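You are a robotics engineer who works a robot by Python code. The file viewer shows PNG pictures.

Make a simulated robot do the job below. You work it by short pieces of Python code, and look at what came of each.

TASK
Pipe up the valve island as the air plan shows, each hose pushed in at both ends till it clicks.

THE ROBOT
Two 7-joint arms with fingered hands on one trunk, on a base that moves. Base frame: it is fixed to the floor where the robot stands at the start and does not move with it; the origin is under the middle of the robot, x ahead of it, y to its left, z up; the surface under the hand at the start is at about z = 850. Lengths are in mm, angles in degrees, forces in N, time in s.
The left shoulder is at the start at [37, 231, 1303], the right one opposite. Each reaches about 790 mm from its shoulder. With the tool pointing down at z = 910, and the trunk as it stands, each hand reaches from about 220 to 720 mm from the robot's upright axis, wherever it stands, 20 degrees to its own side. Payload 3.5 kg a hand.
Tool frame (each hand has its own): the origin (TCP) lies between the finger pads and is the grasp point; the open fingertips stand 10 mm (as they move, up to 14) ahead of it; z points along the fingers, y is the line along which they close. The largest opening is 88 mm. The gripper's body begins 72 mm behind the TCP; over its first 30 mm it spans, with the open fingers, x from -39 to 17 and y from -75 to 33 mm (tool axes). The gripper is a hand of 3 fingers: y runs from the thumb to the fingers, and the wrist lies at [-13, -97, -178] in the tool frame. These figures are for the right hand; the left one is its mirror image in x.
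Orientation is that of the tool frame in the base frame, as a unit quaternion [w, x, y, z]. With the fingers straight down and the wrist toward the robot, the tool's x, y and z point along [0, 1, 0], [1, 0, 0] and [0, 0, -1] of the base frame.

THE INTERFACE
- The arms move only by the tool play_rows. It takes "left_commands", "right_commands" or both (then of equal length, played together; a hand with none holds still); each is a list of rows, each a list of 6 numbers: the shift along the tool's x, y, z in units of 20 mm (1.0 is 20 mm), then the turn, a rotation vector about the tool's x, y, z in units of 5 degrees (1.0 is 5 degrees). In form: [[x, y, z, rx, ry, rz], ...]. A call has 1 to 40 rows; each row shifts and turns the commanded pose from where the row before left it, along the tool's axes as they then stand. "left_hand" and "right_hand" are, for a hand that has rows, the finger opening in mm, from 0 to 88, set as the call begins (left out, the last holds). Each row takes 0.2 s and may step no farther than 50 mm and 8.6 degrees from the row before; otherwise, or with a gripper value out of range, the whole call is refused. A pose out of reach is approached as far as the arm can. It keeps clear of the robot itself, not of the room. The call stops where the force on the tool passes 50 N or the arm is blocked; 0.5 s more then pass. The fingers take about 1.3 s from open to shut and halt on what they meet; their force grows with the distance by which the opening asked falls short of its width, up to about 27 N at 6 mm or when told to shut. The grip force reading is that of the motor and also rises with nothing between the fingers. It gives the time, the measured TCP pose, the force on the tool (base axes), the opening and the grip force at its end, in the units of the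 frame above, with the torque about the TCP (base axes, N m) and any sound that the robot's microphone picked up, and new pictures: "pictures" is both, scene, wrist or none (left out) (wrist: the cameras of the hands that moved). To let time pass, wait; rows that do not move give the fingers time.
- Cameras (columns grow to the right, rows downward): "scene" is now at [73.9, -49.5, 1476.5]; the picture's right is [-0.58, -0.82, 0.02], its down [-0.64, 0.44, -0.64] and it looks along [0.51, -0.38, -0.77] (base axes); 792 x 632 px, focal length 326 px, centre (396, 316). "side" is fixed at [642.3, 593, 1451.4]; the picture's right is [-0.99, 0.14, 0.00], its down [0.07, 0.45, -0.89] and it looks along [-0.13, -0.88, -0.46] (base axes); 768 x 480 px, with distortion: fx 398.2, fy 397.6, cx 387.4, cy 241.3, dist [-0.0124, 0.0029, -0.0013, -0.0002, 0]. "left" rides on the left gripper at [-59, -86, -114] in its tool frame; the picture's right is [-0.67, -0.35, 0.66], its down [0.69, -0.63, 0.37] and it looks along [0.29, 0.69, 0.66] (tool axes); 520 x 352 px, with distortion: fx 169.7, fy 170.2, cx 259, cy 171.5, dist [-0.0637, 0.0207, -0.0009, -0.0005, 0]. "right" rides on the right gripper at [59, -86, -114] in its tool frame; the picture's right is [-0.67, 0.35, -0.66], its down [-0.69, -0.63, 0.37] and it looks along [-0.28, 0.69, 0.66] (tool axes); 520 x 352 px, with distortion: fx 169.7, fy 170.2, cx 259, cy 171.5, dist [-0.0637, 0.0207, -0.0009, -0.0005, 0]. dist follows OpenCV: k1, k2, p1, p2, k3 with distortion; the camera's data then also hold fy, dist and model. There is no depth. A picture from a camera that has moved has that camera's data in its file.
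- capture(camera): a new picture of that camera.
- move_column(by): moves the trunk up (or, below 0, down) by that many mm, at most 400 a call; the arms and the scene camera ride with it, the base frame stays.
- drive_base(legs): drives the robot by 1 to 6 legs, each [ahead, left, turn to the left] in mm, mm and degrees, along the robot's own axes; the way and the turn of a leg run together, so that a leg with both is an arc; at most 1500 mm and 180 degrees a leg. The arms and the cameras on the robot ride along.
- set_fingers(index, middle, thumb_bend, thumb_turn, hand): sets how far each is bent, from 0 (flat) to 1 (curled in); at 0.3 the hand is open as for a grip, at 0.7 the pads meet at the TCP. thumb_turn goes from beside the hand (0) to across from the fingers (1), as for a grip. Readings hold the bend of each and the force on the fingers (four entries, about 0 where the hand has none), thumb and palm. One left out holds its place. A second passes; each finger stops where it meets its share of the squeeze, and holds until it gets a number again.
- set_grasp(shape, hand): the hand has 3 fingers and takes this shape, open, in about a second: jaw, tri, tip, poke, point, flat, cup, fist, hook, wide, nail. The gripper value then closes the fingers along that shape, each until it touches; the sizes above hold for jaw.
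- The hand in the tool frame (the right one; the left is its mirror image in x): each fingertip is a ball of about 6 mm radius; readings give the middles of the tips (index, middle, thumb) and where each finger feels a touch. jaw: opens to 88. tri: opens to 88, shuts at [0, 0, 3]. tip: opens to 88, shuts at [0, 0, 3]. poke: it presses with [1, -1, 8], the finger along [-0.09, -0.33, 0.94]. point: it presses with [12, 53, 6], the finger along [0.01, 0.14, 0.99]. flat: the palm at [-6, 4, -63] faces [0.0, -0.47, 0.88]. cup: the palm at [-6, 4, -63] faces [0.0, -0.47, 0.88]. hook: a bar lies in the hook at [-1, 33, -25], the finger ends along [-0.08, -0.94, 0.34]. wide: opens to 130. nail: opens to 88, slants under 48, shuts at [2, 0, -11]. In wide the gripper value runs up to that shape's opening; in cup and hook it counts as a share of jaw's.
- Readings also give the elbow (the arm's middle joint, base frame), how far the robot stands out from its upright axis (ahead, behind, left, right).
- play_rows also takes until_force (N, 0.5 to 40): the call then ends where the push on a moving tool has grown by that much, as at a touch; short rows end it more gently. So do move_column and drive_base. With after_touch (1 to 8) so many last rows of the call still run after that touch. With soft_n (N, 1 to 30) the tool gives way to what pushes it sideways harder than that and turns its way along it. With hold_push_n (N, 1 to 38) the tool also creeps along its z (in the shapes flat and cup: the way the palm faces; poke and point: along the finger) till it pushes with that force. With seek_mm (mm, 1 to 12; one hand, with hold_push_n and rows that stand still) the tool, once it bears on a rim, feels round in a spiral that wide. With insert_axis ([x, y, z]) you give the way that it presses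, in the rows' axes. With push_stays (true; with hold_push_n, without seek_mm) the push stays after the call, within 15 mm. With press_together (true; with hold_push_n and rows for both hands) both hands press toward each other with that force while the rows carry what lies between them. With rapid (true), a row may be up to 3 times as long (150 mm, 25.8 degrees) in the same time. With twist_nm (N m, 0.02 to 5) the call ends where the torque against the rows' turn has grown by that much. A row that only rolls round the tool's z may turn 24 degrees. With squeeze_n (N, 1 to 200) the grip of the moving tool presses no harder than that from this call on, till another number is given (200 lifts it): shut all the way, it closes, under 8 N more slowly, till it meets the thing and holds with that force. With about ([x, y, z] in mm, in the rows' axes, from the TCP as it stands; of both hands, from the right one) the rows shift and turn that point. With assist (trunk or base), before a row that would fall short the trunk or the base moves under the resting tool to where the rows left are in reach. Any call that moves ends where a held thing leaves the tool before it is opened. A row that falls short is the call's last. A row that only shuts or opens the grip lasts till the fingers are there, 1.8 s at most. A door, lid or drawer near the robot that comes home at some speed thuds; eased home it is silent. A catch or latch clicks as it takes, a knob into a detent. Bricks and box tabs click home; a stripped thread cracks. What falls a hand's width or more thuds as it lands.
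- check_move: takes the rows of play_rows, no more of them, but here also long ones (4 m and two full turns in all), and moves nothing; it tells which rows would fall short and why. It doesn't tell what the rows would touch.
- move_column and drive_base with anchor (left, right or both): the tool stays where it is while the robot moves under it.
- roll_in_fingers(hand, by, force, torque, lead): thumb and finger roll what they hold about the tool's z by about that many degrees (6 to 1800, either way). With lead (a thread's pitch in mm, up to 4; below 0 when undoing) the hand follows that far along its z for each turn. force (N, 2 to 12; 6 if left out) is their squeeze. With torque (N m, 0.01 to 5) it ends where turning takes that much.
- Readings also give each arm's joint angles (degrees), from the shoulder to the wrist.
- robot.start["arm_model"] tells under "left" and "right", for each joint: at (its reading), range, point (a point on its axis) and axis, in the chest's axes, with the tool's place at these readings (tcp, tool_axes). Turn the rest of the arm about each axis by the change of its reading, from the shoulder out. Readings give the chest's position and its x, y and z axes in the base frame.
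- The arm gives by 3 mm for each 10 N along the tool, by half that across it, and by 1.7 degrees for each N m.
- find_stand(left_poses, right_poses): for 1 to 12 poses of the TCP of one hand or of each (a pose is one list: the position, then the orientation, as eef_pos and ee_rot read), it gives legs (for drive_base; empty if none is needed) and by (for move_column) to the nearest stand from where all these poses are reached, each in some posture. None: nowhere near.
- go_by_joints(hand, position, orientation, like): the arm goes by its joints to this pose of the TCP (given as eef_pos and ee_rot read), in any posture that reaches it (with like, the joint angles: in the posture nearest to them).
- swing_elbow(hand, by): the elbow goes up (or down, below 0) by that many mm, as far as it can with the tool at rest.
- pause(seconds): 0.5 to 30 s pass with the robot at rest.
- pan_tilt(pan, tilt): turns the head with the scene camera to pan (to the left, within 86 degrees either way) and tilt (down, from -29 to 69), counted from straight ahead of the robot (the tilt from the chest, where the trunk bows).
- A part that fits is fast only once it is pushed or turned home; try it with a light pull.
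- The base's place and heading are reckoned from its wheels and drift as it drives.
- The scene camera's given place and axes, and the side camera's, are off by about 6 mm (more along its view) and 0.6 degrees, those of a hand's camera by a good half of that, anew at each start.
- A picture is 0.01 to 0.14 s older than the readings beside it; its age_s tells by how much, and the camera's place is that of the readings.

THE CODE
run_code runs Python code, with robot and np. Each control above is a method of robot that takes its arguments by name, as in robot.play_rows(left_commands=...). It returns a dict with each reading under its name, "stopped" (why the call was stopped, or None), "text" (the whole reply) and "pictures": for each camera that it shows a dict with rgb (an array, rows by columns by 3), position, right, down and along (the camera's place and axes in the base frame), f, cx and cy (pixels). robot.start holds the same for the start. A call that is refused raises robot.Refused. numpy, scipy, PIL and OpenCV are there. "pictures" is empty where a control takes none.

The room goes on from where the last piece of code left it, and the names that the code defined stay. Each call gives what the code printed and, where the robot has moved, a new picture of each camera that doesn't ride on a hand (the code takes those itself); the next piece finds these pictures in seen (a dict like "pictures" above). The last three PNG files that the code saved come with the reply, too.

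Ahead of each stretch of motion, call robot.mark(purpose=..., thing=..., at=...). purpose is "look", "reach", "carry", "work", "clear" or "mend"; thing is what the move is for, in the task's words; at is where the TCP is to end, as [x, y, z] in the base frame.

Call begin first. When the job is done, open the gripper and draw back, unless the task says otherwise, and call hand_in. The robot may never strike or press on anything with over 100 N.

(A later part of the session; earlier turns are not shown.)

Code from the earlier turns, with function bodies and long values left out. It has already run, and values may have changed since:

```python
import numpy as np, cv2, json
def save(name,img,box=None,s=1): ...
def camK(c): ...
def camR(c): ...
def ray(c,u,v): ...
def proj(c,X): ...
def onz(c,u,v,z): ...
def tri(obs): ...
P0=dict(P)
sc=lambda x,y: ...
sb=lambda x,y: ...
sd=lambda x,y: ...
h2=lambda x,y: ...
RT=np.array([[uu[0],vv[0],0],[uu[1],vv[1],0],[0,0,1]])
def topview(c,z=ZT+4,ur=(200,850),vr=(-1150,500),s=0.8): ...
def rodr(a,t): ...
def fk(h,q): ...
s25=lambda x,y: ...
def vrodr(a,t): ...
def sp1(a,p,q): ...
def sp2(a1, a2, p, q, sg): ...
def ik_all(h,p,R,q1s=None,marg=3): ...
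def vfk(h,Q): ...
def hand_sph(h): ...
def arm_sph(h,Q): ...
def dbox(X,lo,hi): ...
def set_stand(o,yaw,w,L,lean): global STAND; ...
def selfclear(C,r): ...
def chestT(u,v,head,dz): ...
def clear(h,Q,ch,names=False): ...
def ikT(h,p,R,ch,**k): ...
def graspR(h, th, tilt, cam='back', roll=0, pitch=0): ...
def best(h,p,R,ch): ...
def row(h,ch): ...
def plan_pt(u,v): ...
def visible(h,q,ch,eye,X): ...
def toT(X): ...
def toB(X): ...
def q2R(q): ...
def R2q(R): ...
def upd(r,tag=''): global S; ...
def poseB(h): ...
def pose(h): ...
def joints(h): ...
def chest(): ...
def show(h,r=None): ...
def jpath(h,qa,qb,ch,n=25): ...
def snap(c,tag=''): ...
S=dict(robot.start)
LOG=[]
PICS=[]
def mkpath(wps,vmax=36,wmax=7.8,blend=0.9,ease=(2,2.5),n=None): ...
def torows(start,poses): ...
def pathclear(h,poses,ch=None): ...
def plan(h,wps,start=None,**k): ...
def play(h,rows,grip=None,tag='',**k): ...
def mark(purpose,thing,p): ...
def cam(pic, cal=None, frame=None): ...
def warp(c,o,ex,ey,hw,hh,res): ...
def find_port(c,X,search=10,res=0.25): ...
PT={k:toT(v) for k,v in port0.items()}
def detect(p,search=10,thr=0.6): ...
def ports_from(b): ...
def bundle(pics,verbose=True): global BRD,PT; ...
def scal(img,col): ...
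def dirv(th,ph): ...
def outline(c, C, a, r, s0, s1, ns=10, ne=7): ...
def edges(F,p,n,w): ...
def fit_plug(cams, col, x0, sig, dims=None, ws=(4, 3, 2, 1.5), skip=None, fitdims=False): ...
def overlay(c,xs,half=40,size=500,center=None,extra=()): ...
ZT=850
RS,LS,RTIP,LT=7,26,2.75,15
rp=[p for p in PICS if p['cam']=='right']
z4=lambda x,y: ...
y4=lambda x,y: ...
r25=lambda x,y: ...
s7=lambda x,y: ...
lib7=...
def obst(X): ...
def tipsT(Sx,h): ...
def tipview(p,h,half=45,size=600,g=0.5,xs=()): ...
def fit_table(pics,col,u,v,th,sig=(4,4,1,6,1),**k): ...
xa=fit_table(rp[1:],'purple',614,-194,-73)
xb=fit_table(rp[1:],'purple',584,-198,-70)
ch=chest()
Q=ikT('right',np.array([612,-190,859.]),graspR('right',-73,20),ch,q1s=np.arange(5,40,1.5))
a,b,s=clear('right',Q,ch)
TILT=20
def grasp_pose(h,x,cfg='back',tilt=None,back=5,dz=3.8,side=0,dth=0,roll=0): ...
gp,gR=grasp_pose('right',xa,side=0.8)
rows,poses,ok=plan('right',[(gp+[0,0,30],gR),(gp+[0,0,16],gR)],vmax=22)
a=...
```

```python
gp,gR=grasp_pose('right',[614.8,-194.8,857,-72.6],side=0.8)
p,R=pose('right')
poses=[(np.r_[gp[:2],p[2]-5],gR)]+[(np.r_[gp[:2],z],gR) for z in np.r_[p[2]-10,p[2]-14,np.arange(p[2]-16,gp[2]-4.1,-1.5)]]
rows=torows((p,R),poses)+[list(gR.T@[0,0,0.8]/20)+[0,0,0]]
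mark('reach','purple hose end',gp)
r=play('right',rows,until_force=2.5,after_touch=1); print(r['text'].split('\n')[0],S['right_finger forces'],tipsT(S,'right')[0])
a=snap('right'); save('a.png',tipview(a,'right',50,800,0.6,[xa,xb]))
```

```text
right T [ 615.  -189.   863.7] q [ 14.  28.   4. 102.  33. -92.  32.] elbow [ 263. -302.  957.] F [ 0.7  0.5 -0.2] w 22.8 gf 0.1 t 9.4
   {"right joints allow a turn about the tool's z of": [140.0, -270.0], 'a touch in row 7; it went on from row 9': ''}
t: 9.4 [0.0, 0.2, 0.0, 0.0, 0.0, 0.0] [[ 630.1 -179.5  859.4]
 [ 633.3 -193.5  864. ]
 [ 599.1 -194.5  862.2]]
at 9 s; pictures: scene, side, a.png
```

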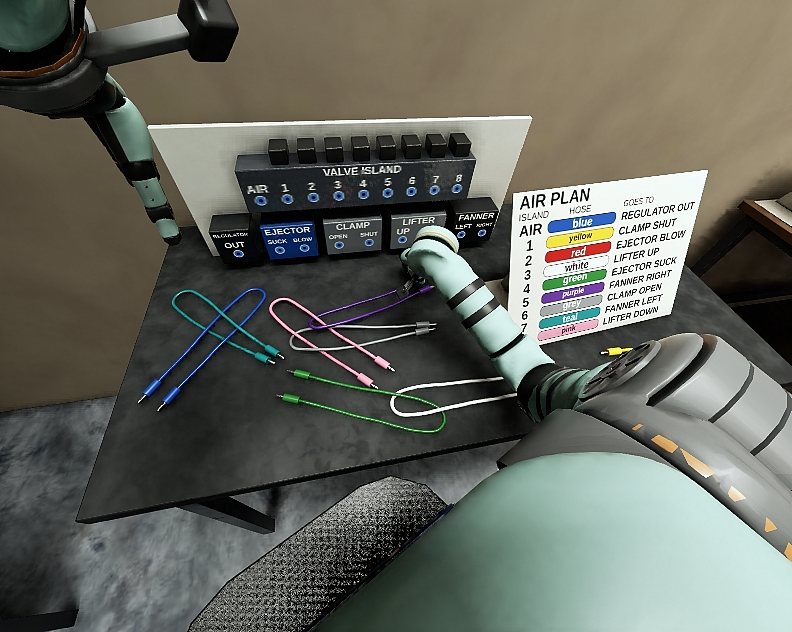

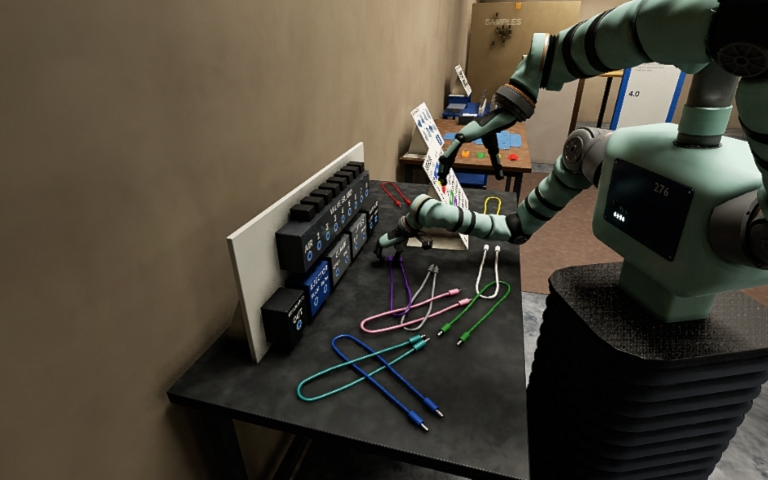

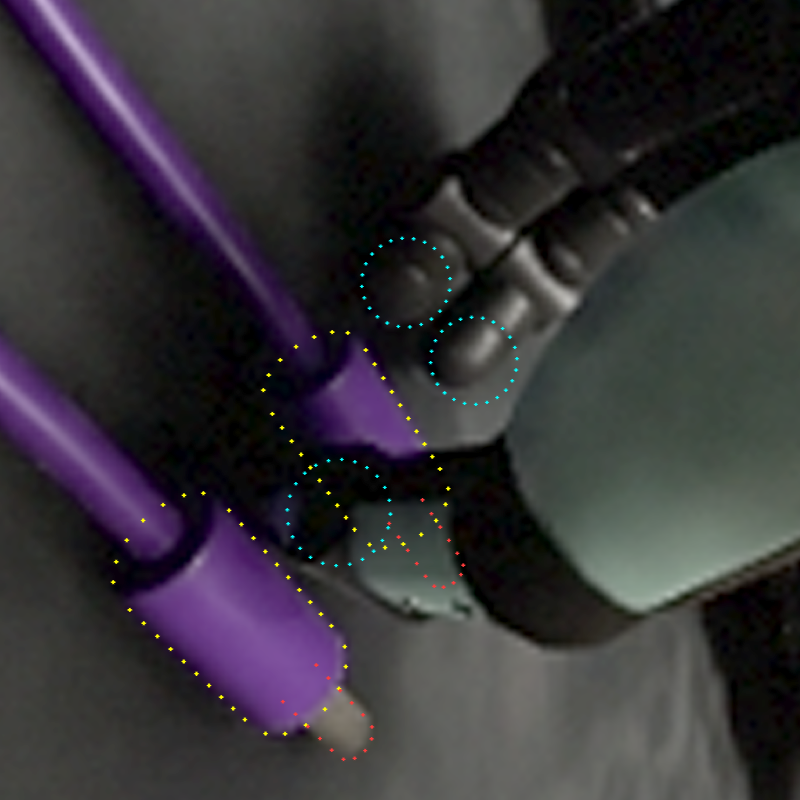

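```python
gp,gR=grasp_pose('right',[614.8,-194.8,857,-72.6],side=0.5,roll=4); gp[2]=862.0
rows=torows(pose('right'),[(gp,gR)])+[[0]*6]*3
mark('reach','purple hose end',gp)
r=play('right',rows,grip=0); print(r['text']); print(tipsT(S,'right')[0])
a=snap('right'); save('a.png',tipview(a,'right',50,800,0.6,[xa,xb]))
```

```text
right T [ 612.7 -189.5  861.4] q [ 11.  28.   3. 104.  28. -87.  33.] elbow [ 248. -307.  956.] F [-0.5  1.   1.6] w 9.2 gf 26.8 t 10.7
   {'left_mean force': [-0.11, 0.07, 0.12], 'right_mean force': [0.2, 0.02, 1.71], 'right_touch': [[4.2, 5.2, 3.0], [-8.1, 5.5, 4.7], [1.5, -6.1, 2.8]], "right joints allow a turn about the tool's z of": [140.0, -270.0]}
t: 10.7
left_eef_pos: [403.5, -33.9, 1235.7]
left_ee_rot: [-0.001, 0.707, 0.707, 0.0]
left_ft_force: [-0.4, -0.7, -0.3]
left_mean force: [-0.11, 0.07, 0.12]
left_moment: [0.0, 0.02, 0.01]
left_gripper_width: 87.7
left_grip_force: 0.0
left_shape: jaw
left_bend: [0.3, 0.3, 0.3, 0.97]
left_finger forces: [0.1, 0.0, 0.0, 0.1, 0.0, 0.0]
left_fingertips: [[-5.8, 49.6, 2.8], [8.8, 50.5, 2.5], [0.5, -50.2, 0.6]]
left_joint angles: [138.3, 41.3, -92.4, 106.7, 123.4, -90.3, 120.5]
left_elbow: [257.6, 262.1, 1460.7]
right_eef_pos: [484.1, -420.7, 861.4]
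right_ee_rot: [0.144, 0.737, 0.651, -0.108]
right_ft_force: [-0.1, 1.1, 1.6]
right_mean force: [0.2, 0.02, 1.71]
right_moment: [-0.03, 0.03, 0.0]
right_gripper_width: 9.2
right_grip_force: 26.8
right_shape: jaw
right_bend: [0.68, 0.69, 0.65, 1.0]
right_finger forces: [14.3, 9.4, 0.0, 0.1, 23.0, 0.0]
right_fingertips: [[4.4, 9.3, 2.9], [-9.0, 8.4, 2.6], [-0.5, -10.9, 2.3]]
right_touch: [[4.2, 5.2, 3.0], [-8.1, 5.5, 4.7], [1.5, -6.1, 2.8]]
right_joint angles: [11.3, 28.4, 2.7, 103.9, 28.5, -86.8, 32.6]
right_elbow: [103.2, -381.1, 955.5]
right joints allow a turn about the tool's z of: [140.0, -270.0]
trunk travel left (down, up): [-290.0, 165.0]
robot x, y, heading: [-1.6, -0.8, -0.1]
stands out: [525.0, 230.0, 317.0, 448.0]
chest position: [-6.0, -0.3, 1215.1]
chest axes: [[0.9972, 0.0001, -0.0752], [0.0, 1.0, 0.001], [0.0752, -0.001, 0.9972]]
head pan, tilt: [-35.2, 49.0]
[[ 620.9 -183.7  857.8]
 [ 623.5 -195.9  862.7]
 [ 602.9 -193.9  858.6]]
at 11 s; pictures: scene, side, a.png
```

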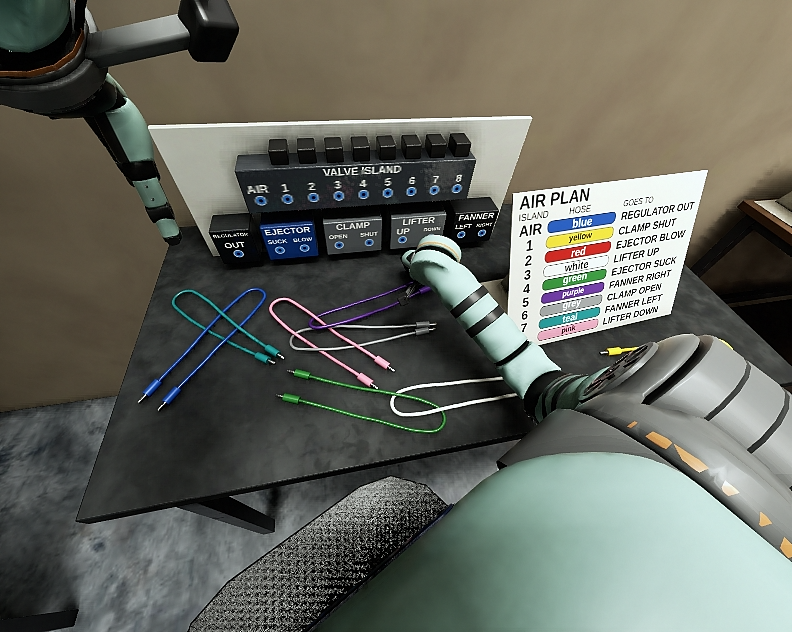

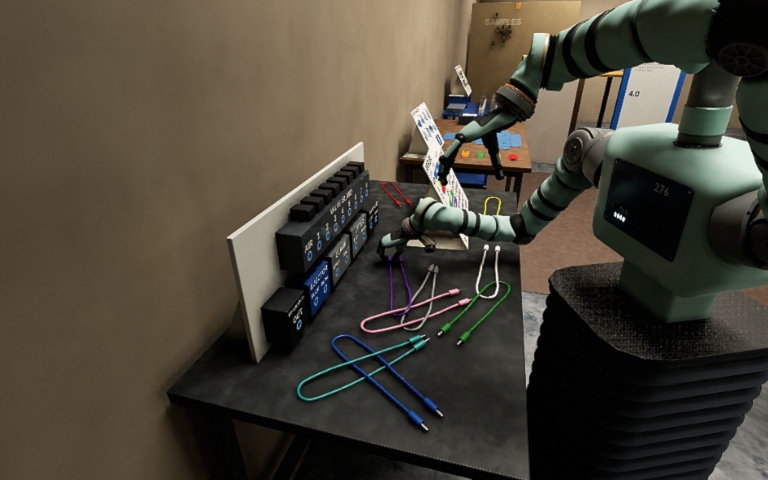

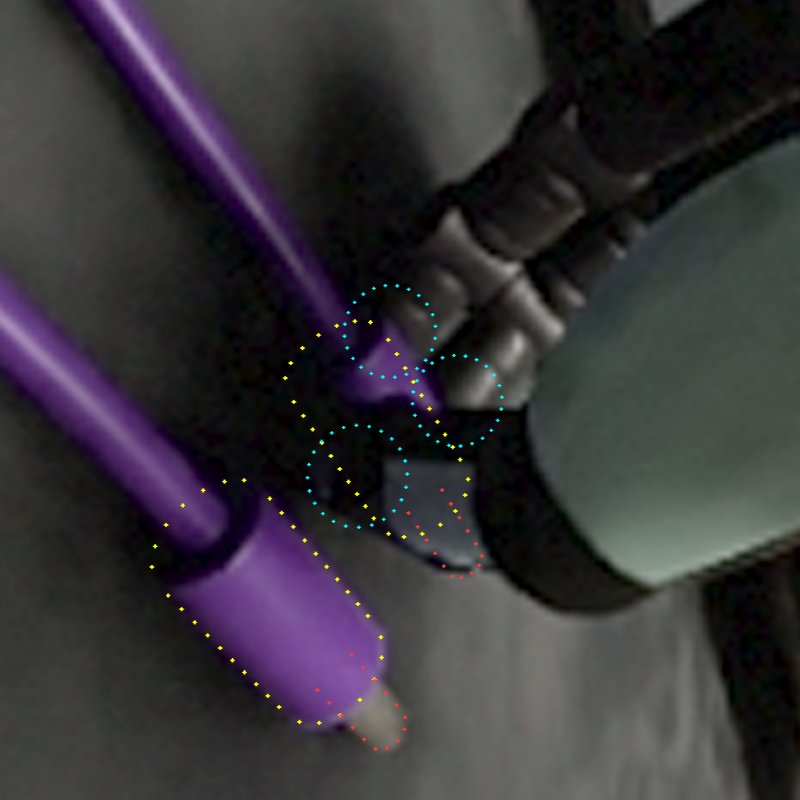

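```python
p,R=pose('right'); a=dirv(-72.6,0); left=np.array([-a[1],a[0],0])
C=np.array([614.8,-194.8,857.5]); C+=left*((p+R@[0,-0.4,4]-C)@left)
HOLD=dict(C=R.T@(C-p),a=R.T@a); print(HOLD['C'],HOLD['a'].round(3).tolist())
def frame_for(hold,a_w,roll):
    # tool orientation that lays the held plug along a_w; roll = turn of the tool's y about the plug, from level
    a=hold['a']/np.linalg.norm(hold['a']); y=np.array([0,1.,0]); y=y-(y@a)*a; y/=np.linalg.norm(y); A=np.c_[a,y,np.cross(a,y)]
    l=np.cross([0,0,1],a_w); l/=np.linalg.norm(l); sg=np.sign(np.cross(a,y)@[0,0,-1]); yw=rodr(a_w,np.radians(roll))@(sg*l)
    return np.c_[a_w,yw,np.cross(a_w,yw)]@A.T
def pose_for(hold,tip,roll=0,th=0,ph=0):
    a_w=dirv(th,ph); R=frame_for(hold,a_w,roll); return np.array(tip,float)-a_w*(LS/2+LT)-R@hold['C'],R
print(np.abs(frame_for(HOLD,a,4)-R).max())
def armscan(h,poses,ch=None,q=None,step=3):
    ch=ch or chest(); q=joints(h) if q is None else q
    for i,(p,R) in enumerate(poses):
        if i%step and i!=len(poses)-1: continue
        Q=ikT(h,p,R,ch,q1s=np.arange(-63,168,1.))
        if not len(Q): print(i,'none'); continue
        Q=Q[np.sign(Q[:,5])==np.sign(q[5])]
        if not len(Q): print(i,'none on branch'); continue
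        a,b,s=clear(h,Q,ch); E=vfk(h,Q)[2][:,3]@ch[1].T+ch[0]; j=E[:,2].argmin(); k=np.abs(Q-q).sum(1).argmin(); q=Q[k]
        print(i,p.round(),'hand',round(b[0]),'| low',Q[j].round(),E[j].round(),round(a[j]),round(s[j]),'| near',Q[k].round(),E[k].round(),round(a[k]),round(s[k]),'| min',round(a.min()))
pre=pose_for(HOLD,PT['RIGHT']-[16,0,0],-70); print(pre[0])
w1=(p+[0,0,45],R); w2=pose_for(HOLD,[680,-270,925],-55,-12); w3=(pre[0]+[-4,25,8],pre[1])
rows,poses,ok=plan('right',[w1,w2,w3,pre],vmax=26)
armscan('right',poses,step=2)
```

```text
[-4.  -0.4  5.6] [-0.938, -0.001, 0.348]
0.0019287183573865607
[ 659.8 -367.2  902.4]
18 rows; every row is in reach | hand clearance ((23, 'table', 6), (23, 'table', 6))
0 [ 613. -190.  868.] hand 31 | low [ 17.   5.  24. 104.  18. -86.   5.] [ 227. -195.  927.] 23 57 | near [ 12.  24.   7. 104.  27. -87.  27.] [ 244. -288.  947.] 42 149 | min 23
2 [ 616. -196.  906.] hand 59 | low [  22.    7.   26.  106.   24. -100.    2.] [ 255. -191.  938.] 33 65 | near [ 16.  27.   9. 106.  37. -99.  24.] [ 269. -292.  960.] 55 163 | min 33
4 [ 622. -209.  912.] hand 53 | low [  27.   10.   28.  101.   29. -110.   -8.] [ 282. -190.  951.] 46 80 | near [  21.   27.   11.  101.   45. -109.   11.] [ 292. -279.  969.] 53 161 | min 28
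6 [ 629. -222.  916.] hand 49 | low [  31.   13.   28.   95.   33. -118.  -17.] [ 306. -193.  966.] 61 98 | near [  26.   27.   14.   95.   48. -118.   -1.] [ 312. -263.  978.] 49 158 | min 17
8 [ 635. -235.  920.] hand 47 | low [  35.   14.   28.   89.   33. -125.  -27.] [ 325. -189.  980.] 75 111 | near [  30.   29.   12.   89.   52. -125.  -11.] [ 331. -260.  993.] 44 168 | min 9
10 [ 642. -248.  923.] hand 46 | low [  38.   16.   27.   83.   32. -129.  -38.] [ 339. -188.  992.] 85 124 | near [  34.   27.   13.   83.   50. -131.  -23.] [ 345. -245. 1002.] 49 167 | min 6
12 [ 649. -273.  924.] hand 45 | low [  39.   17.   27.   78.   25. -128.  -52.] [ 345. -190.  997.] 83 131 | near [  35.   29.   11.   78.   48. -133.  -35.] [ 351. -249. 1009.] 42 176 | min 2
14 [ 654. -323.  914.] hand 31 | low [  36.   17.   30.   77.   12. -117.  -71.] [ 335. -202.  988.] 64 128 | near [  31.   31.   11.   77.   37. -124.  -52.] [ 339. -269. 1003.] 22 182 | min -15
16 [ 659. -362.  904.] hand 25 | low [  34.   19.   33.   75.    7. -108.  -81.] [ 331. -217.  985.] 39 135 | near [  28.   36.   10.   74.   35. -116.  -59.] [ 333. -294. 1006.] -2 199 | min -26
17 [ 660. -367.  902.] hand 23 | low [  34.   19.   34.   74.    6. -107.  -82.] [ 331. -218.  986.] 36 136 | near [  28.   35.   11.   74.   33. -114.  -62.] [ 331. -291. 1004.] -3 196 | min -27
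at 11 s; pictures: scene, side
```

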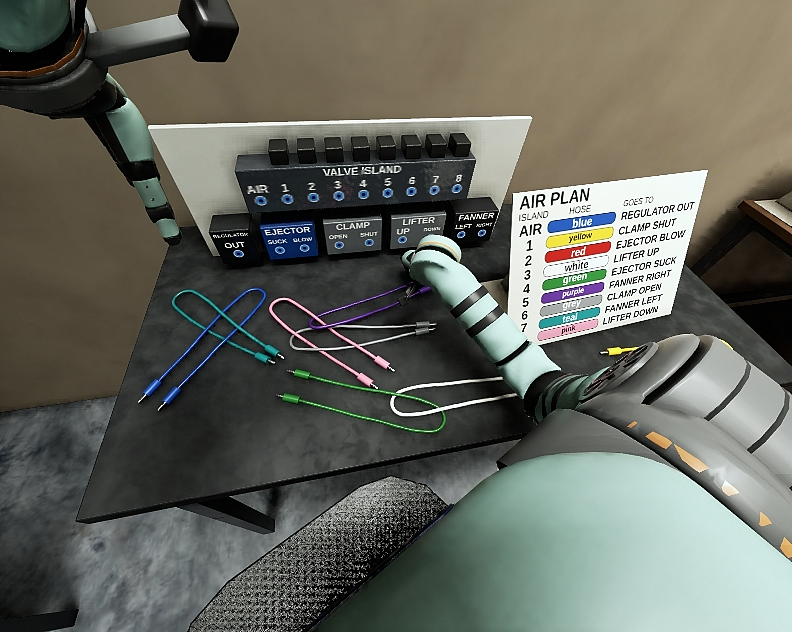

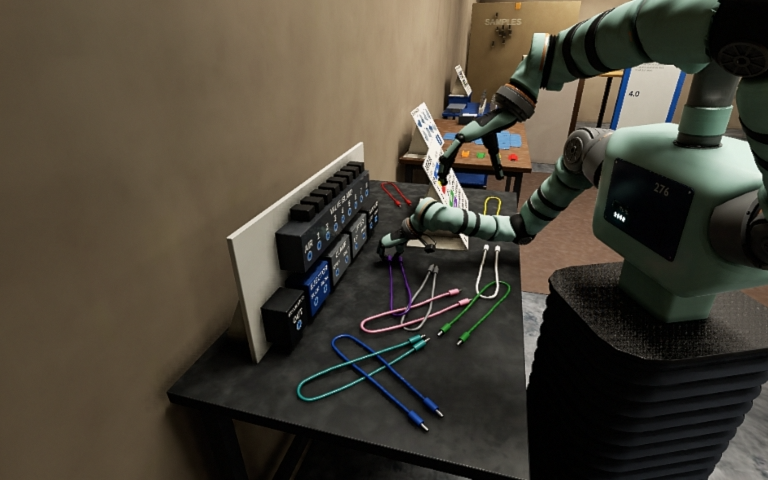

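```python
w2=pose_for(HOLD,[686,-262,920],-68,-4)
rows,poses,ok=plan('right',[w1,w2],vmax=26)
armscan('right',poses,step=5)
if ok:
    mark('carry','purple hose end to FANNER RIGHT',pre[0])
    r=play('right',rows); print(w2[0],S.get('right_touch'),S['right_finger forces'])
    a=snap('right'); b=snap('side'); s_=snap('scene')
def held(h,hold=None):
    hold=hold or HOLD; p,R=pose(h); a=R@hold['a']; C=p+R@hold['C']; return np.r_[C,np.degrees(np.arctan2(a[1],a[0])),np.degrees(np.arcsin(a[2]/np.linalg.norm(a)))]
x=held('right'); print(x)
save('a.png',np.hstack([overlay(cam(q),[x],50,500) for q in (a,b,s_)])); save('b.png',a['rgb'],None,2)
```

```text
16 rows; every row is in reach | hand clearance ((31, 'table', 6), (43, 'table', 6))
0 [ 613. -190.  868.] hand 31 | low [ 17.   5.  24. 104.  18. -86.   5.] [ 227. -194.  927.] 23 57 | near [ 12.  24.   7. 104.  27. -87.  27.] [ 244. -288.  947.] 42 149 | min 23
5 [ 625. -210.  911.] hand 51 | low [  28.   11.   25.   99.   28. -112.  -10.] [ 290. -194.  956.] 51 87 | near [  23.   29.    8.   98.   45. -112.    9.] [ 303. -279.  976.] 50 166 | min 24
10 [ 641. -236.  917.] hand 46 | low [  37.   12.   26.   84.   21. -122.  -39.] [ 327. -172.  983.] 78 103 | near [  33.   25.   11.   84.   41. -127.  -22.] [ 336. -234.  992.] 63 151 | min 13
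15 [ 653. -256.  921.] hand 43 | low [  40.   12.   25.   76.    9. -122.  -62.] [ 338. -164.  993.] 86 110 | near [  37.   22.   11.   75.   29. -130.  -48.] [ 346. -210.  998.] 78 144 | min 13
right T [ 621.6 -204.4  909. ] q [  20.   34.    4.  102.   47. -107.   21.] elbow [ 295. -309.  985.] F [0.5 0.3 0.3] w 0.0 gf 17.3 t 12.4
  STOPPED stopped in row 7 (right hand): the held thing left the tool; the commanded pose is now the measured one
   {"right joints allow a turn about the tool's z of": [150.0, -260.0], 'stopped in row 7 (right hand)': 'the held thing left the tool; the commanded pose is now the measured one'}
[ 652.7 -255.9  921.1] [[4.2, 5.2, 3.0], [-8.1, 5.5, 4.7], [1.5, -6.1, 2.8]] [0.1, 0.1, 0.0, 0.0, 0.0, 0.0]
[ 623.8 -210.2  906.   -58.8    7.5]
at 13 s; pictures: scene, side, a.png, b.png
```

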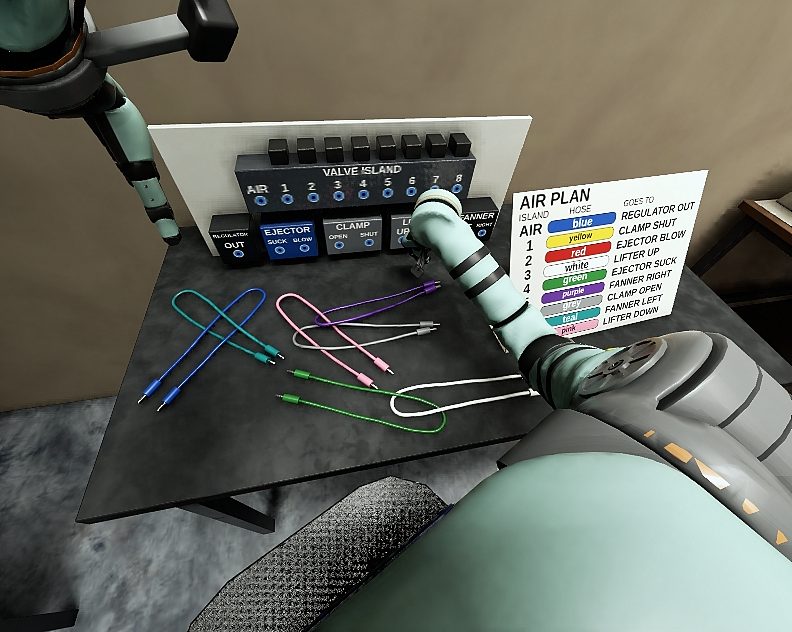

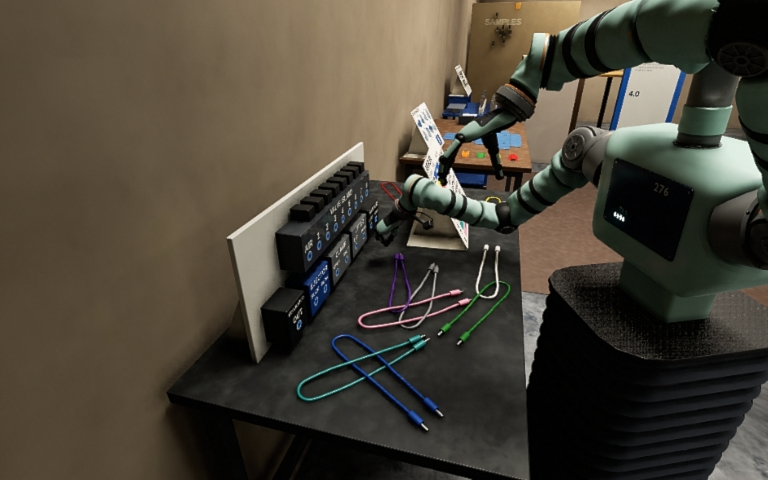

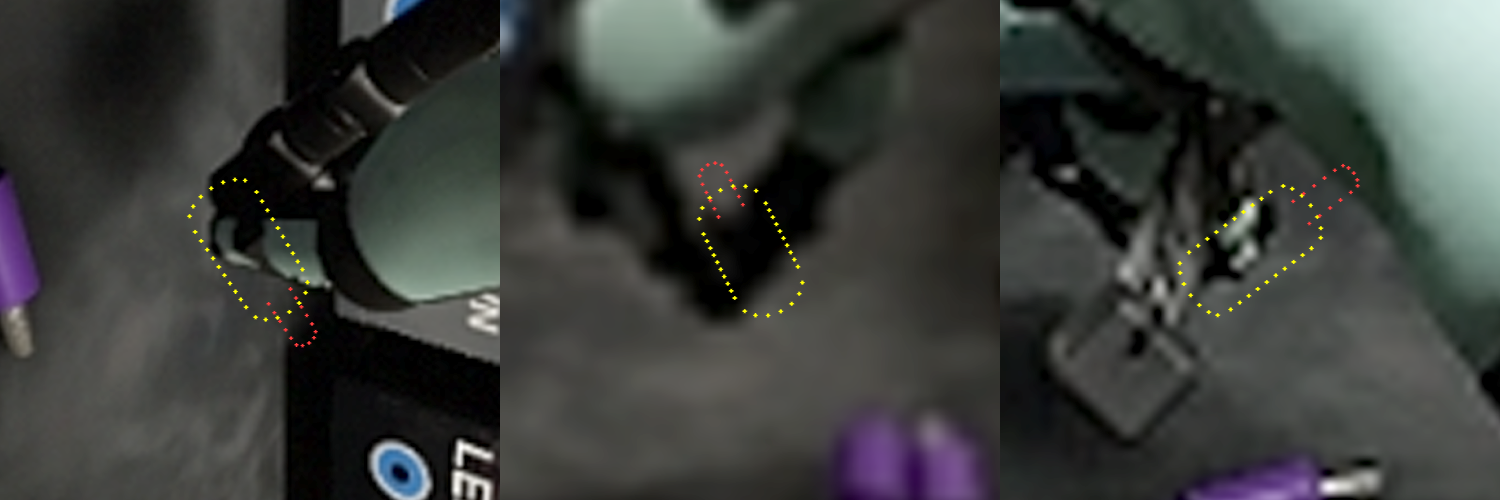

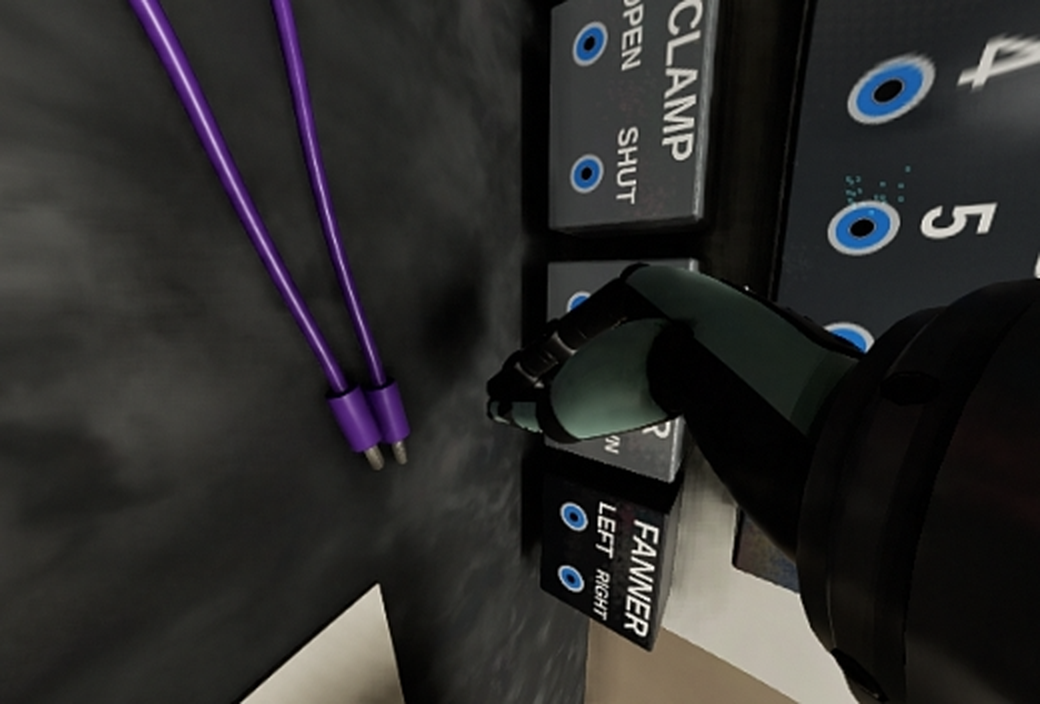

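```python
for k in ['right_touch']: S.pop(k,None)
lib8=r'''
def upd(r,tag=''):
    global S
    S={k:v for k,v in S.items() if k in robot.start}; S.update({k:v for k,v in r.items() if k!='pictures'}); LOG.append((tag,dict(S))); return r
'''
exec(lib8)
detect(a,5); detect(s_,5); print(list(a['obs']),list(s_['obs']))
mark('mend','purple hose end',pose('right')[0])
r=upd(robot.set_grasp(shape='tip',hand='right')); show('right',r); print(S['right_fingertips'],S['right_bend'])
a2=snap('right'); b2=snap('side')
save('a.png',np.hstack([tipview(a2,'right',90,650),tipview(b2,'right',130,650)]))
save('b.png',np.hstack([warp(cam(q),[597,-190,857],[0,-1,0],[-1,0,0],50,50,0.16) for q in (a,s_)]))
```

```text
['4', '5', 'OPEN', 'SHUT', 'LEFT', 'RIGHT'] ['AIR', '1', '2', '3', '4', '5', '6', '8', 'OUT', 'SUCK', 'BLOW', 'OPEN', 'SHUT', 'RIGHT']
right T [ 621.9 -204.1  908.6] q [  20.   34.    4.  102.   47. -107.   21.] elbow [ 295. -309.  985.] F [-0.9  0.1  0.3] w 78.1 gf 0.1 t 13.5
[[0.6, 46.2, 3.6], [-8.7, -4.5, -38.8], [-1.6, -45.8, 3.3]] [0.34, 0.93, 0.33, 0.99]
at 14 s; pictures: scene, side, a.png, b.png
```

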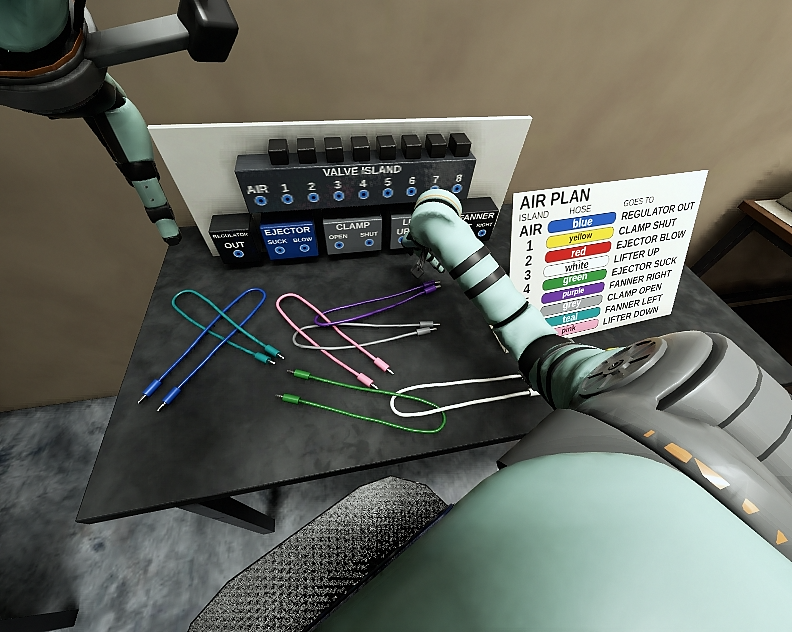

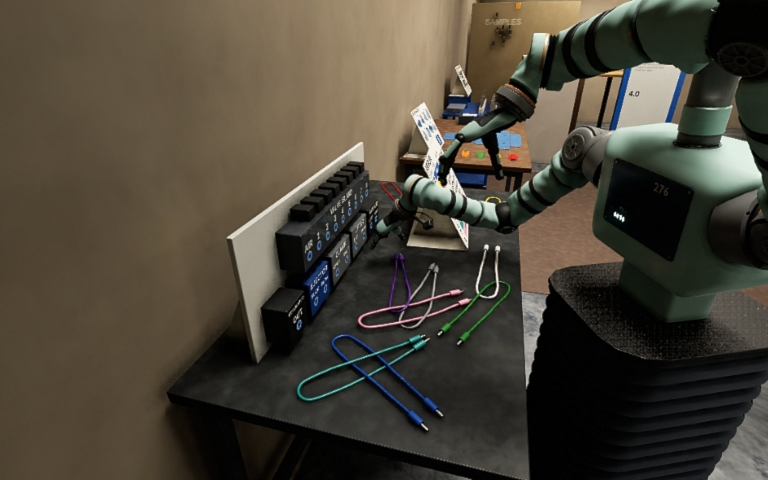

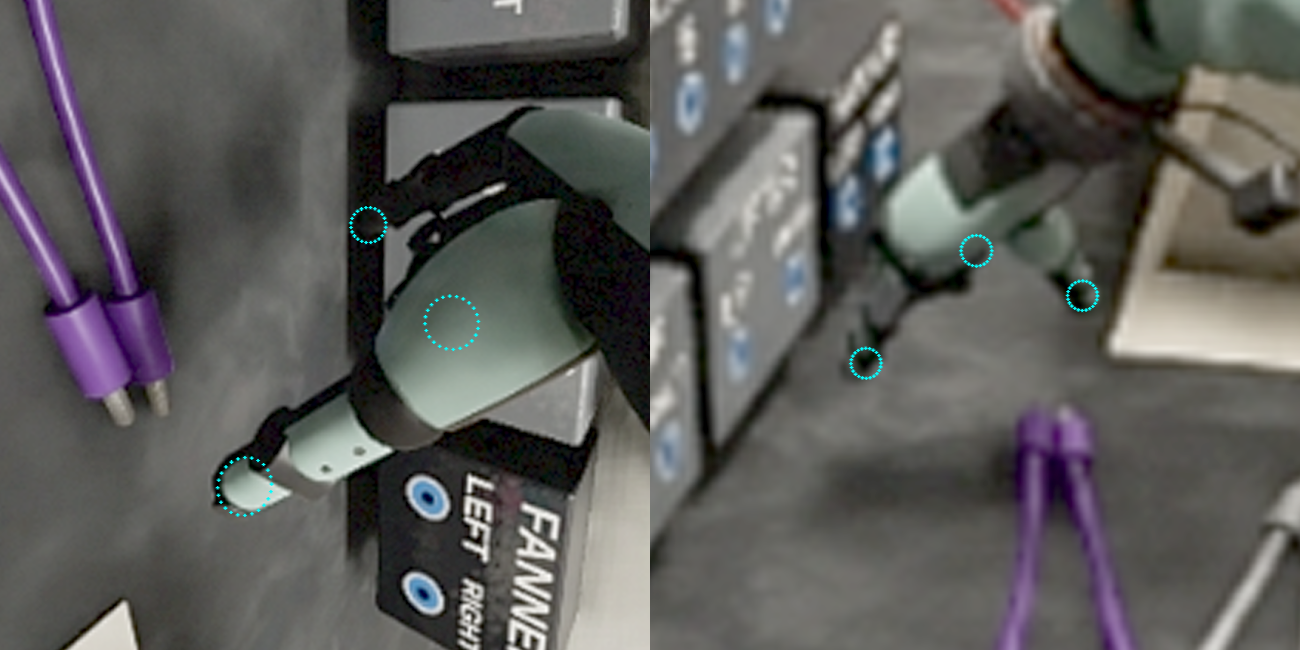

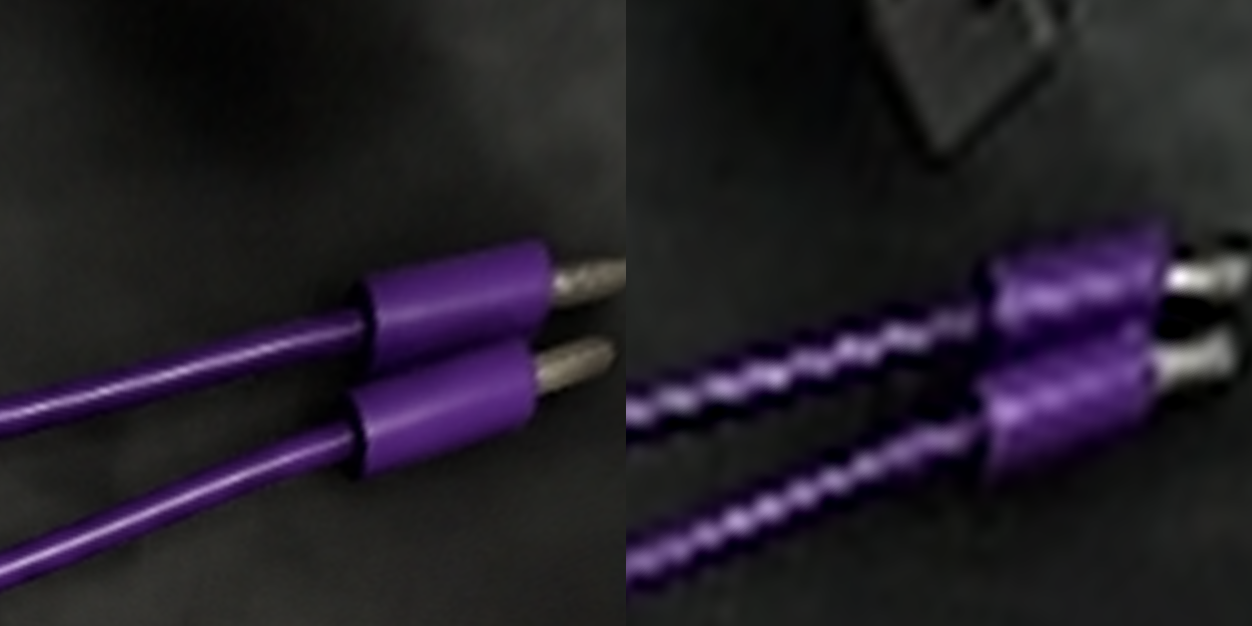

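```python
bundle([p for p in PICS if len(p.get('obs',[]))>2])
def pinch_pose(h,x,cfg='back',tilt=25,along=0,side=0,dz=0,dth=0,roll=0):
    a=dirv(x[3],0); left=np.array([-a[1],a[0],0]); R=graspR(h,x[3]+dth,tilt,cfg,roll)
    return np.array([x[0],x[1],ZT+7+dz])+along*a+side*left-R@[0,0,3.],R
xa=np.array([599.2,-212.7,857,-79.5,0])
# thumb centre is 17 mm to the right (robot side) of the pinch centre at opening 22
f=lambda s,dz:pinch_pose('right',xa,side=17-s,dz=dz)
rows,poses,ok=plan('right',[f(8.7,35),f(8.7,12.5)],vmax=20)
if ok:
    mark('mend','purple hose end',f(17,1)[0])
    r=play('right',rows+[[0]*6],grip=22); print(f(8.7,12.5)[0],S['right_fingertips'],tipsT(S,'right')[0])
    a=snap('right'); save('a.png',tipview(a,'right',50,800,0.6,[xa,[582.4,-210.8,857,-72,0]]))
```

```text
board [709.54, -0.02, 1027.9, 902.63, 119.56, 50.0, 199.58, 111.76, 57.62, -20.34, -90.45, -170.44, -240.8, -318.4, -372.44] sd [1.3, 0.13, 1.16, 1.19, 1.15, 0.1]
scene [3.43, 1.93, 7.71, 0.23, 0.38, -0.52] sd [1.73, 1.63, 1.88, 0.11, 0.12, 0.11]
side [-2.18, -0.98, 5.52, -0.35, 0.34, 0.26] sd [2.51, 1.68, 2.91, 0.07, 0.12, 0.12]
left [-0.54, -0.03, -3.8, -0.22, -0.12, -0.09] sd [1.43, 1.39, 1.71, 0.15, 0.13, 0.13]
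right [0.66, 3.01, 6.34, 0.13, -0.14, 0.04] sd [1.05, 1.02, 1.32, 0.11, 0.09, 0.08]
[('scene', 18, 0.04), ('side', 18, 0.08), ('left', 15, 0.16), ('right', 12, 0.06), ('right', 9, 0.06), ('scene', 12, 0.04), ('right', 6, 0.12), ('scene', 15, 0.04), ('right', 5, 0.05), ('right', 6, 0.05), ('scene', 14, 0.06)]
6 rows; every row is in reach | hand clearance ((33, 'table', 6), (33, 'table', 6))
right T [ 608.2 -210.1  874.2] q [  14.   28.    3.  104.   27. -100.   38.] elbow [ 259. -297.  956.] F [ 0.   0.7 -0.4] w 19.1 gf 0.1 t 15.5
   {"right joints allow a turn about the tool's z of": [130.0, -280.0]}
[ 607.1 -209.9  872.2] [[1.2, 12.8, 3.0], [-6.7, -3.1, -39.9], [0.6, -13.7, 1.8]] [[ 620.8 -207.8  870.9]
 [ 603.2 -199.8  913.2]
 [ 594.8 -212.9  872.4]]
at 16 s; pictures: scene, side, a.png
```

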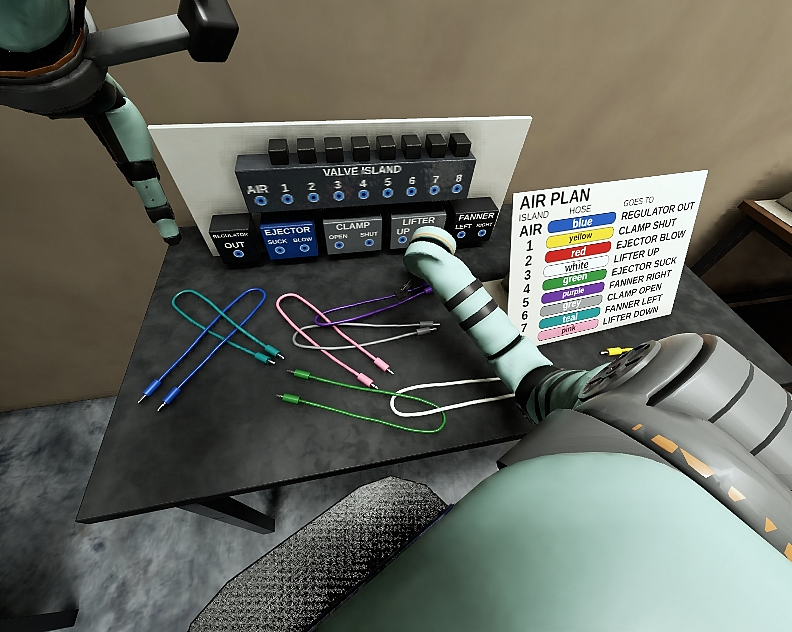

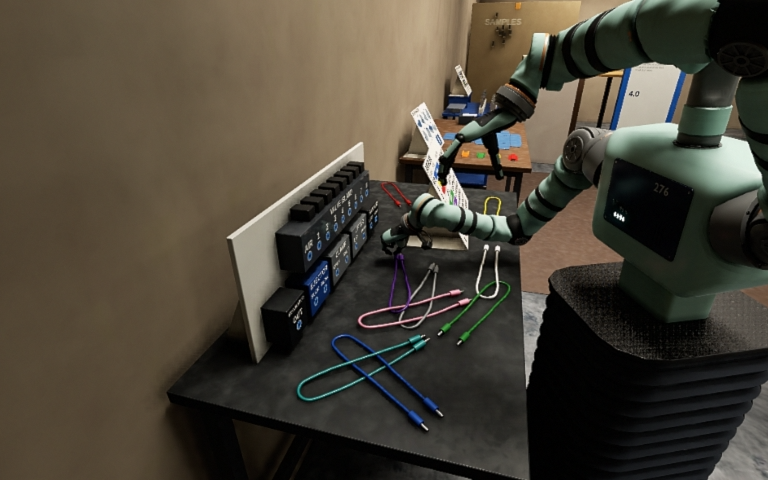

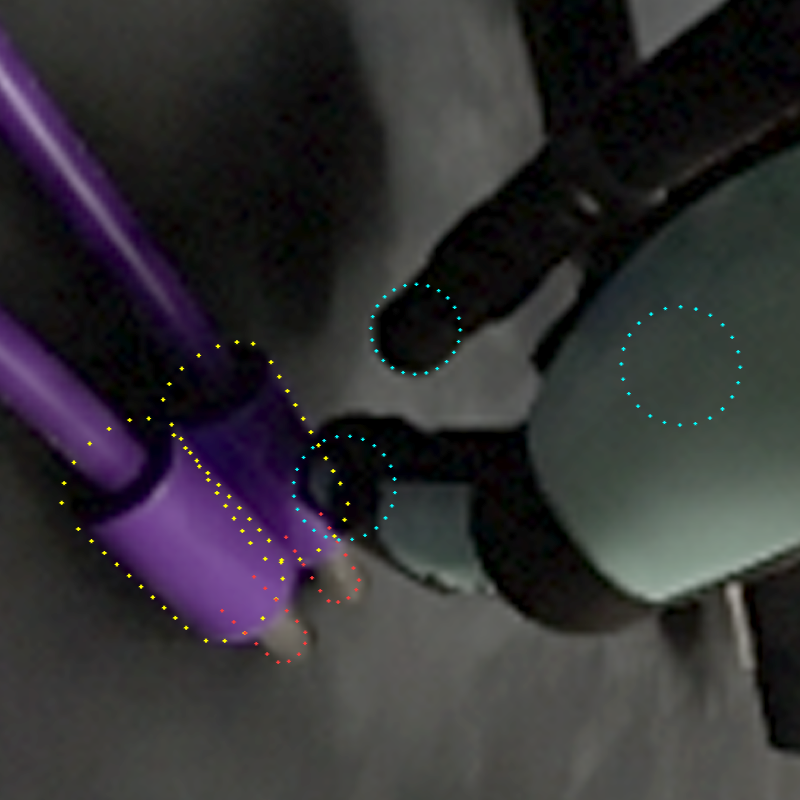

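```python
ZT=851; xa=np.array([599.0,-214.2,858,-79.5,0])
f=lambda s,dz:pinch_pose('right',xa,side=17.7-s,dz=dz)
seq=[(8.7,12.5),(9.5,10.5),(14,9),(20,8),(15.5,7.5),(15,4.5)]+[(15,z) for z in np.arange(3,-3.1,-1)]
poses=[f(*s) for s in seq]; gR=poses[-1][1]
rows=torows(pose('right'),poses)+[list(gR.T@[0,0,0.3]/20)+[0,0,0]]
r=play('right',rows,grip=30,until_force=2.5,after_touch=1); print(S['right_fingertips'],S['right_finger forces'],S.get('right_touch'),tipsT(S,'right')[0])
a=snap('right'); save('a.png',tipview(a,'right',50,800,0.6,[xa,[582.2,-212.3,858,-72,0]]))
```

```text
right T [ 606.4 -208.7  873.7] q [  14.   27.    4.  104.   28. -100.   39.] elbow [ 260. -297.  954.] F [-0.1  0.8  2.4] w 29.8 gf 0.1 t 17.2
   {'right_touch': [None, None, [2.7, -25.1, 9.8]], "right joints allow a turn about the tool's z of": [130.0, -280.0], 'a touch in row 2; it went on from row 14': ''}
[[-0.5, 20.0, 2.7], [-6.7, -3.3, -39.3], [0.2, -21.6, 3.2]] [0.1, 0.0, 0.0, 0.0, 2.3, 0.0] [None, None, [2.7, -25.1, 9.8]] [[ 626.4 -206.6  871.4]
 [ 601.4 -199.   912.2]
 [ 585.4 -213.7  870.8]]
at 17 s; pictures: scene, side, a.png
```

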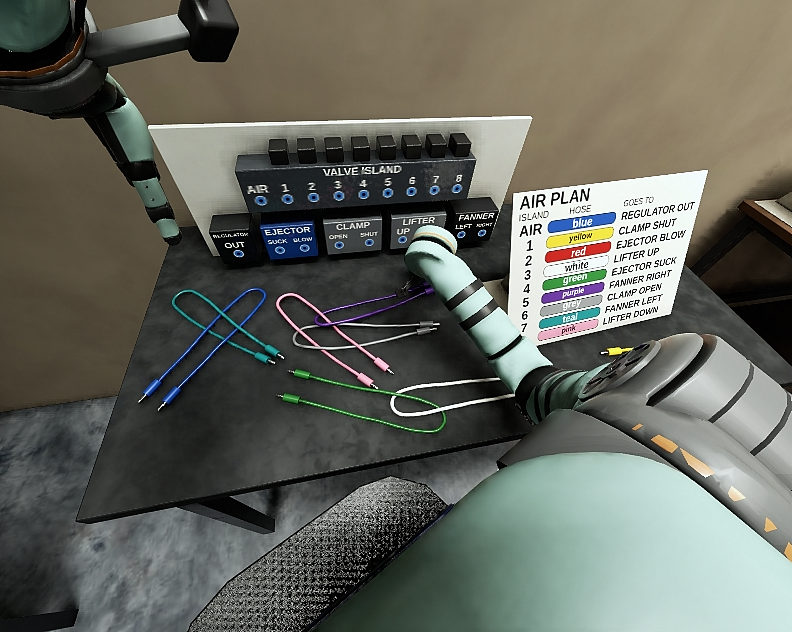

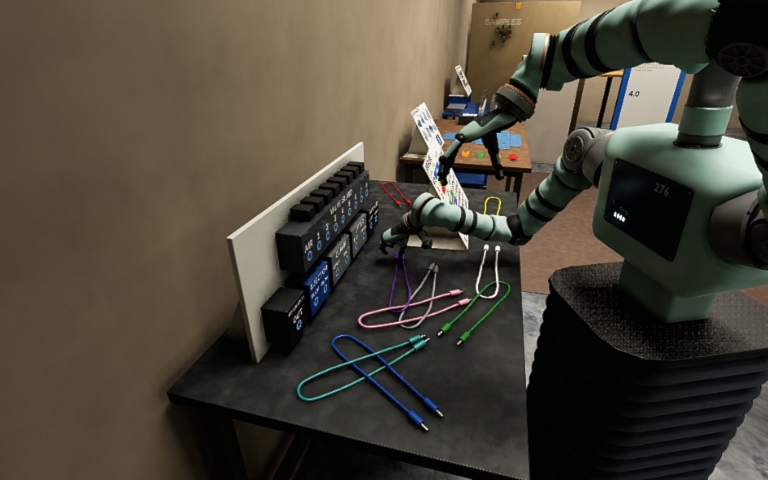

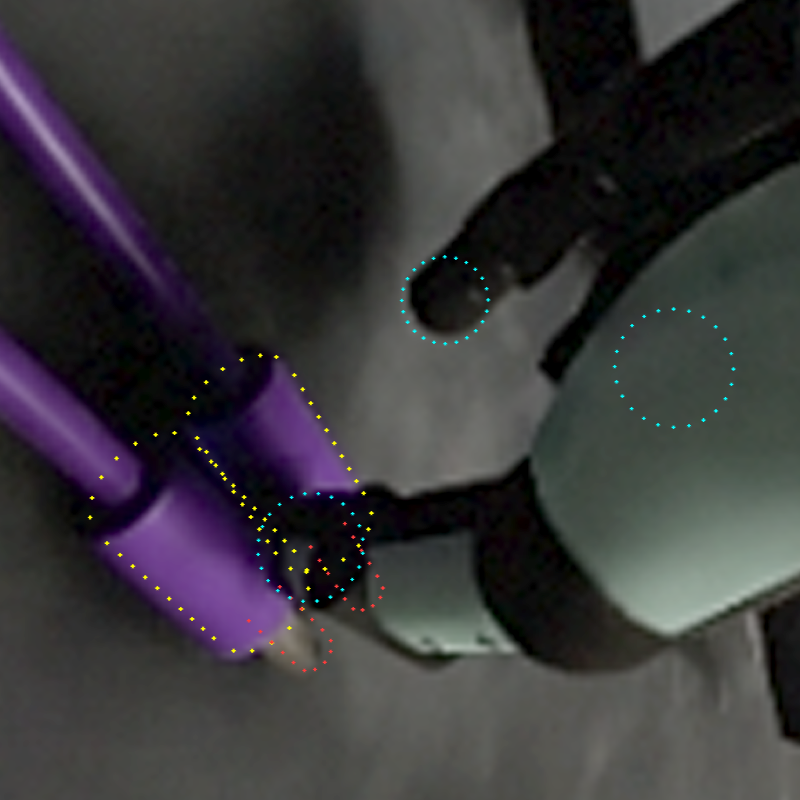

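```python
f=lambda s,dz:pinch_pose('right',xa,side=21.3-s,dz=dz)
seq=[(10,13.6),(7.5,12.8),(8,10.6),(14,8.5),(21,7),(15.5,6),(15,4)]+[(15,z) for z in np.arange(3,-3.1,-1)]
poses=[f(*s) for s in seq]; gR=poses[-1][1]
rows=torows(pose('right'),poses)+[list(gR.T@[0,0,0.3]/20)+[0,0,0]]
r=play('right',rows,until_force=3,after_touch=1); print(S['right_fingertips'],S['right_finger forces'],S.get('right_touch'),tipsT(S,'right')[0])
a=snap('right'); save('a.png',tipview(a,'right',50,800,0.6,[xa,[582.2,-212.3,858,-72,0]]))
```

```text
right T [ 605.3 -214.4  860.3] q [ 12.  28.   3. 103.  26. -96.  39.] elbow [ 252. -304.  953.] F [-0.3  0.3  1.3] w 30.0 gf 0.1 t 20.8
  STOPPED stopped in row 15 (right hand): the force on the tool changed by as much as was asked; the commanded pose now lies on the row's line, as far along as the tool got
   {"right joints allow a turn about the tool's z of": [130.0, -280.0], 'stopped in row 15 (right hand)': "the force on the tool changed by as much as was asked; the commanded pose now lies on the row's line, as far along as the tool got"}
[[-0.5, 20.0, 2.7], [-6.7, -3.3, -39.3], [0.2, -21.6, 3.2]] [0.0, 0.0, 0.1, 0.0, 0.3, 0.0] None [[ 625.3 -212.4  858.1]
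 [ 600.1 -204.7  898.8]
 [ 584.3 -219.4  857.2]]
at 21 s; pictures: scene, side, a.png
```

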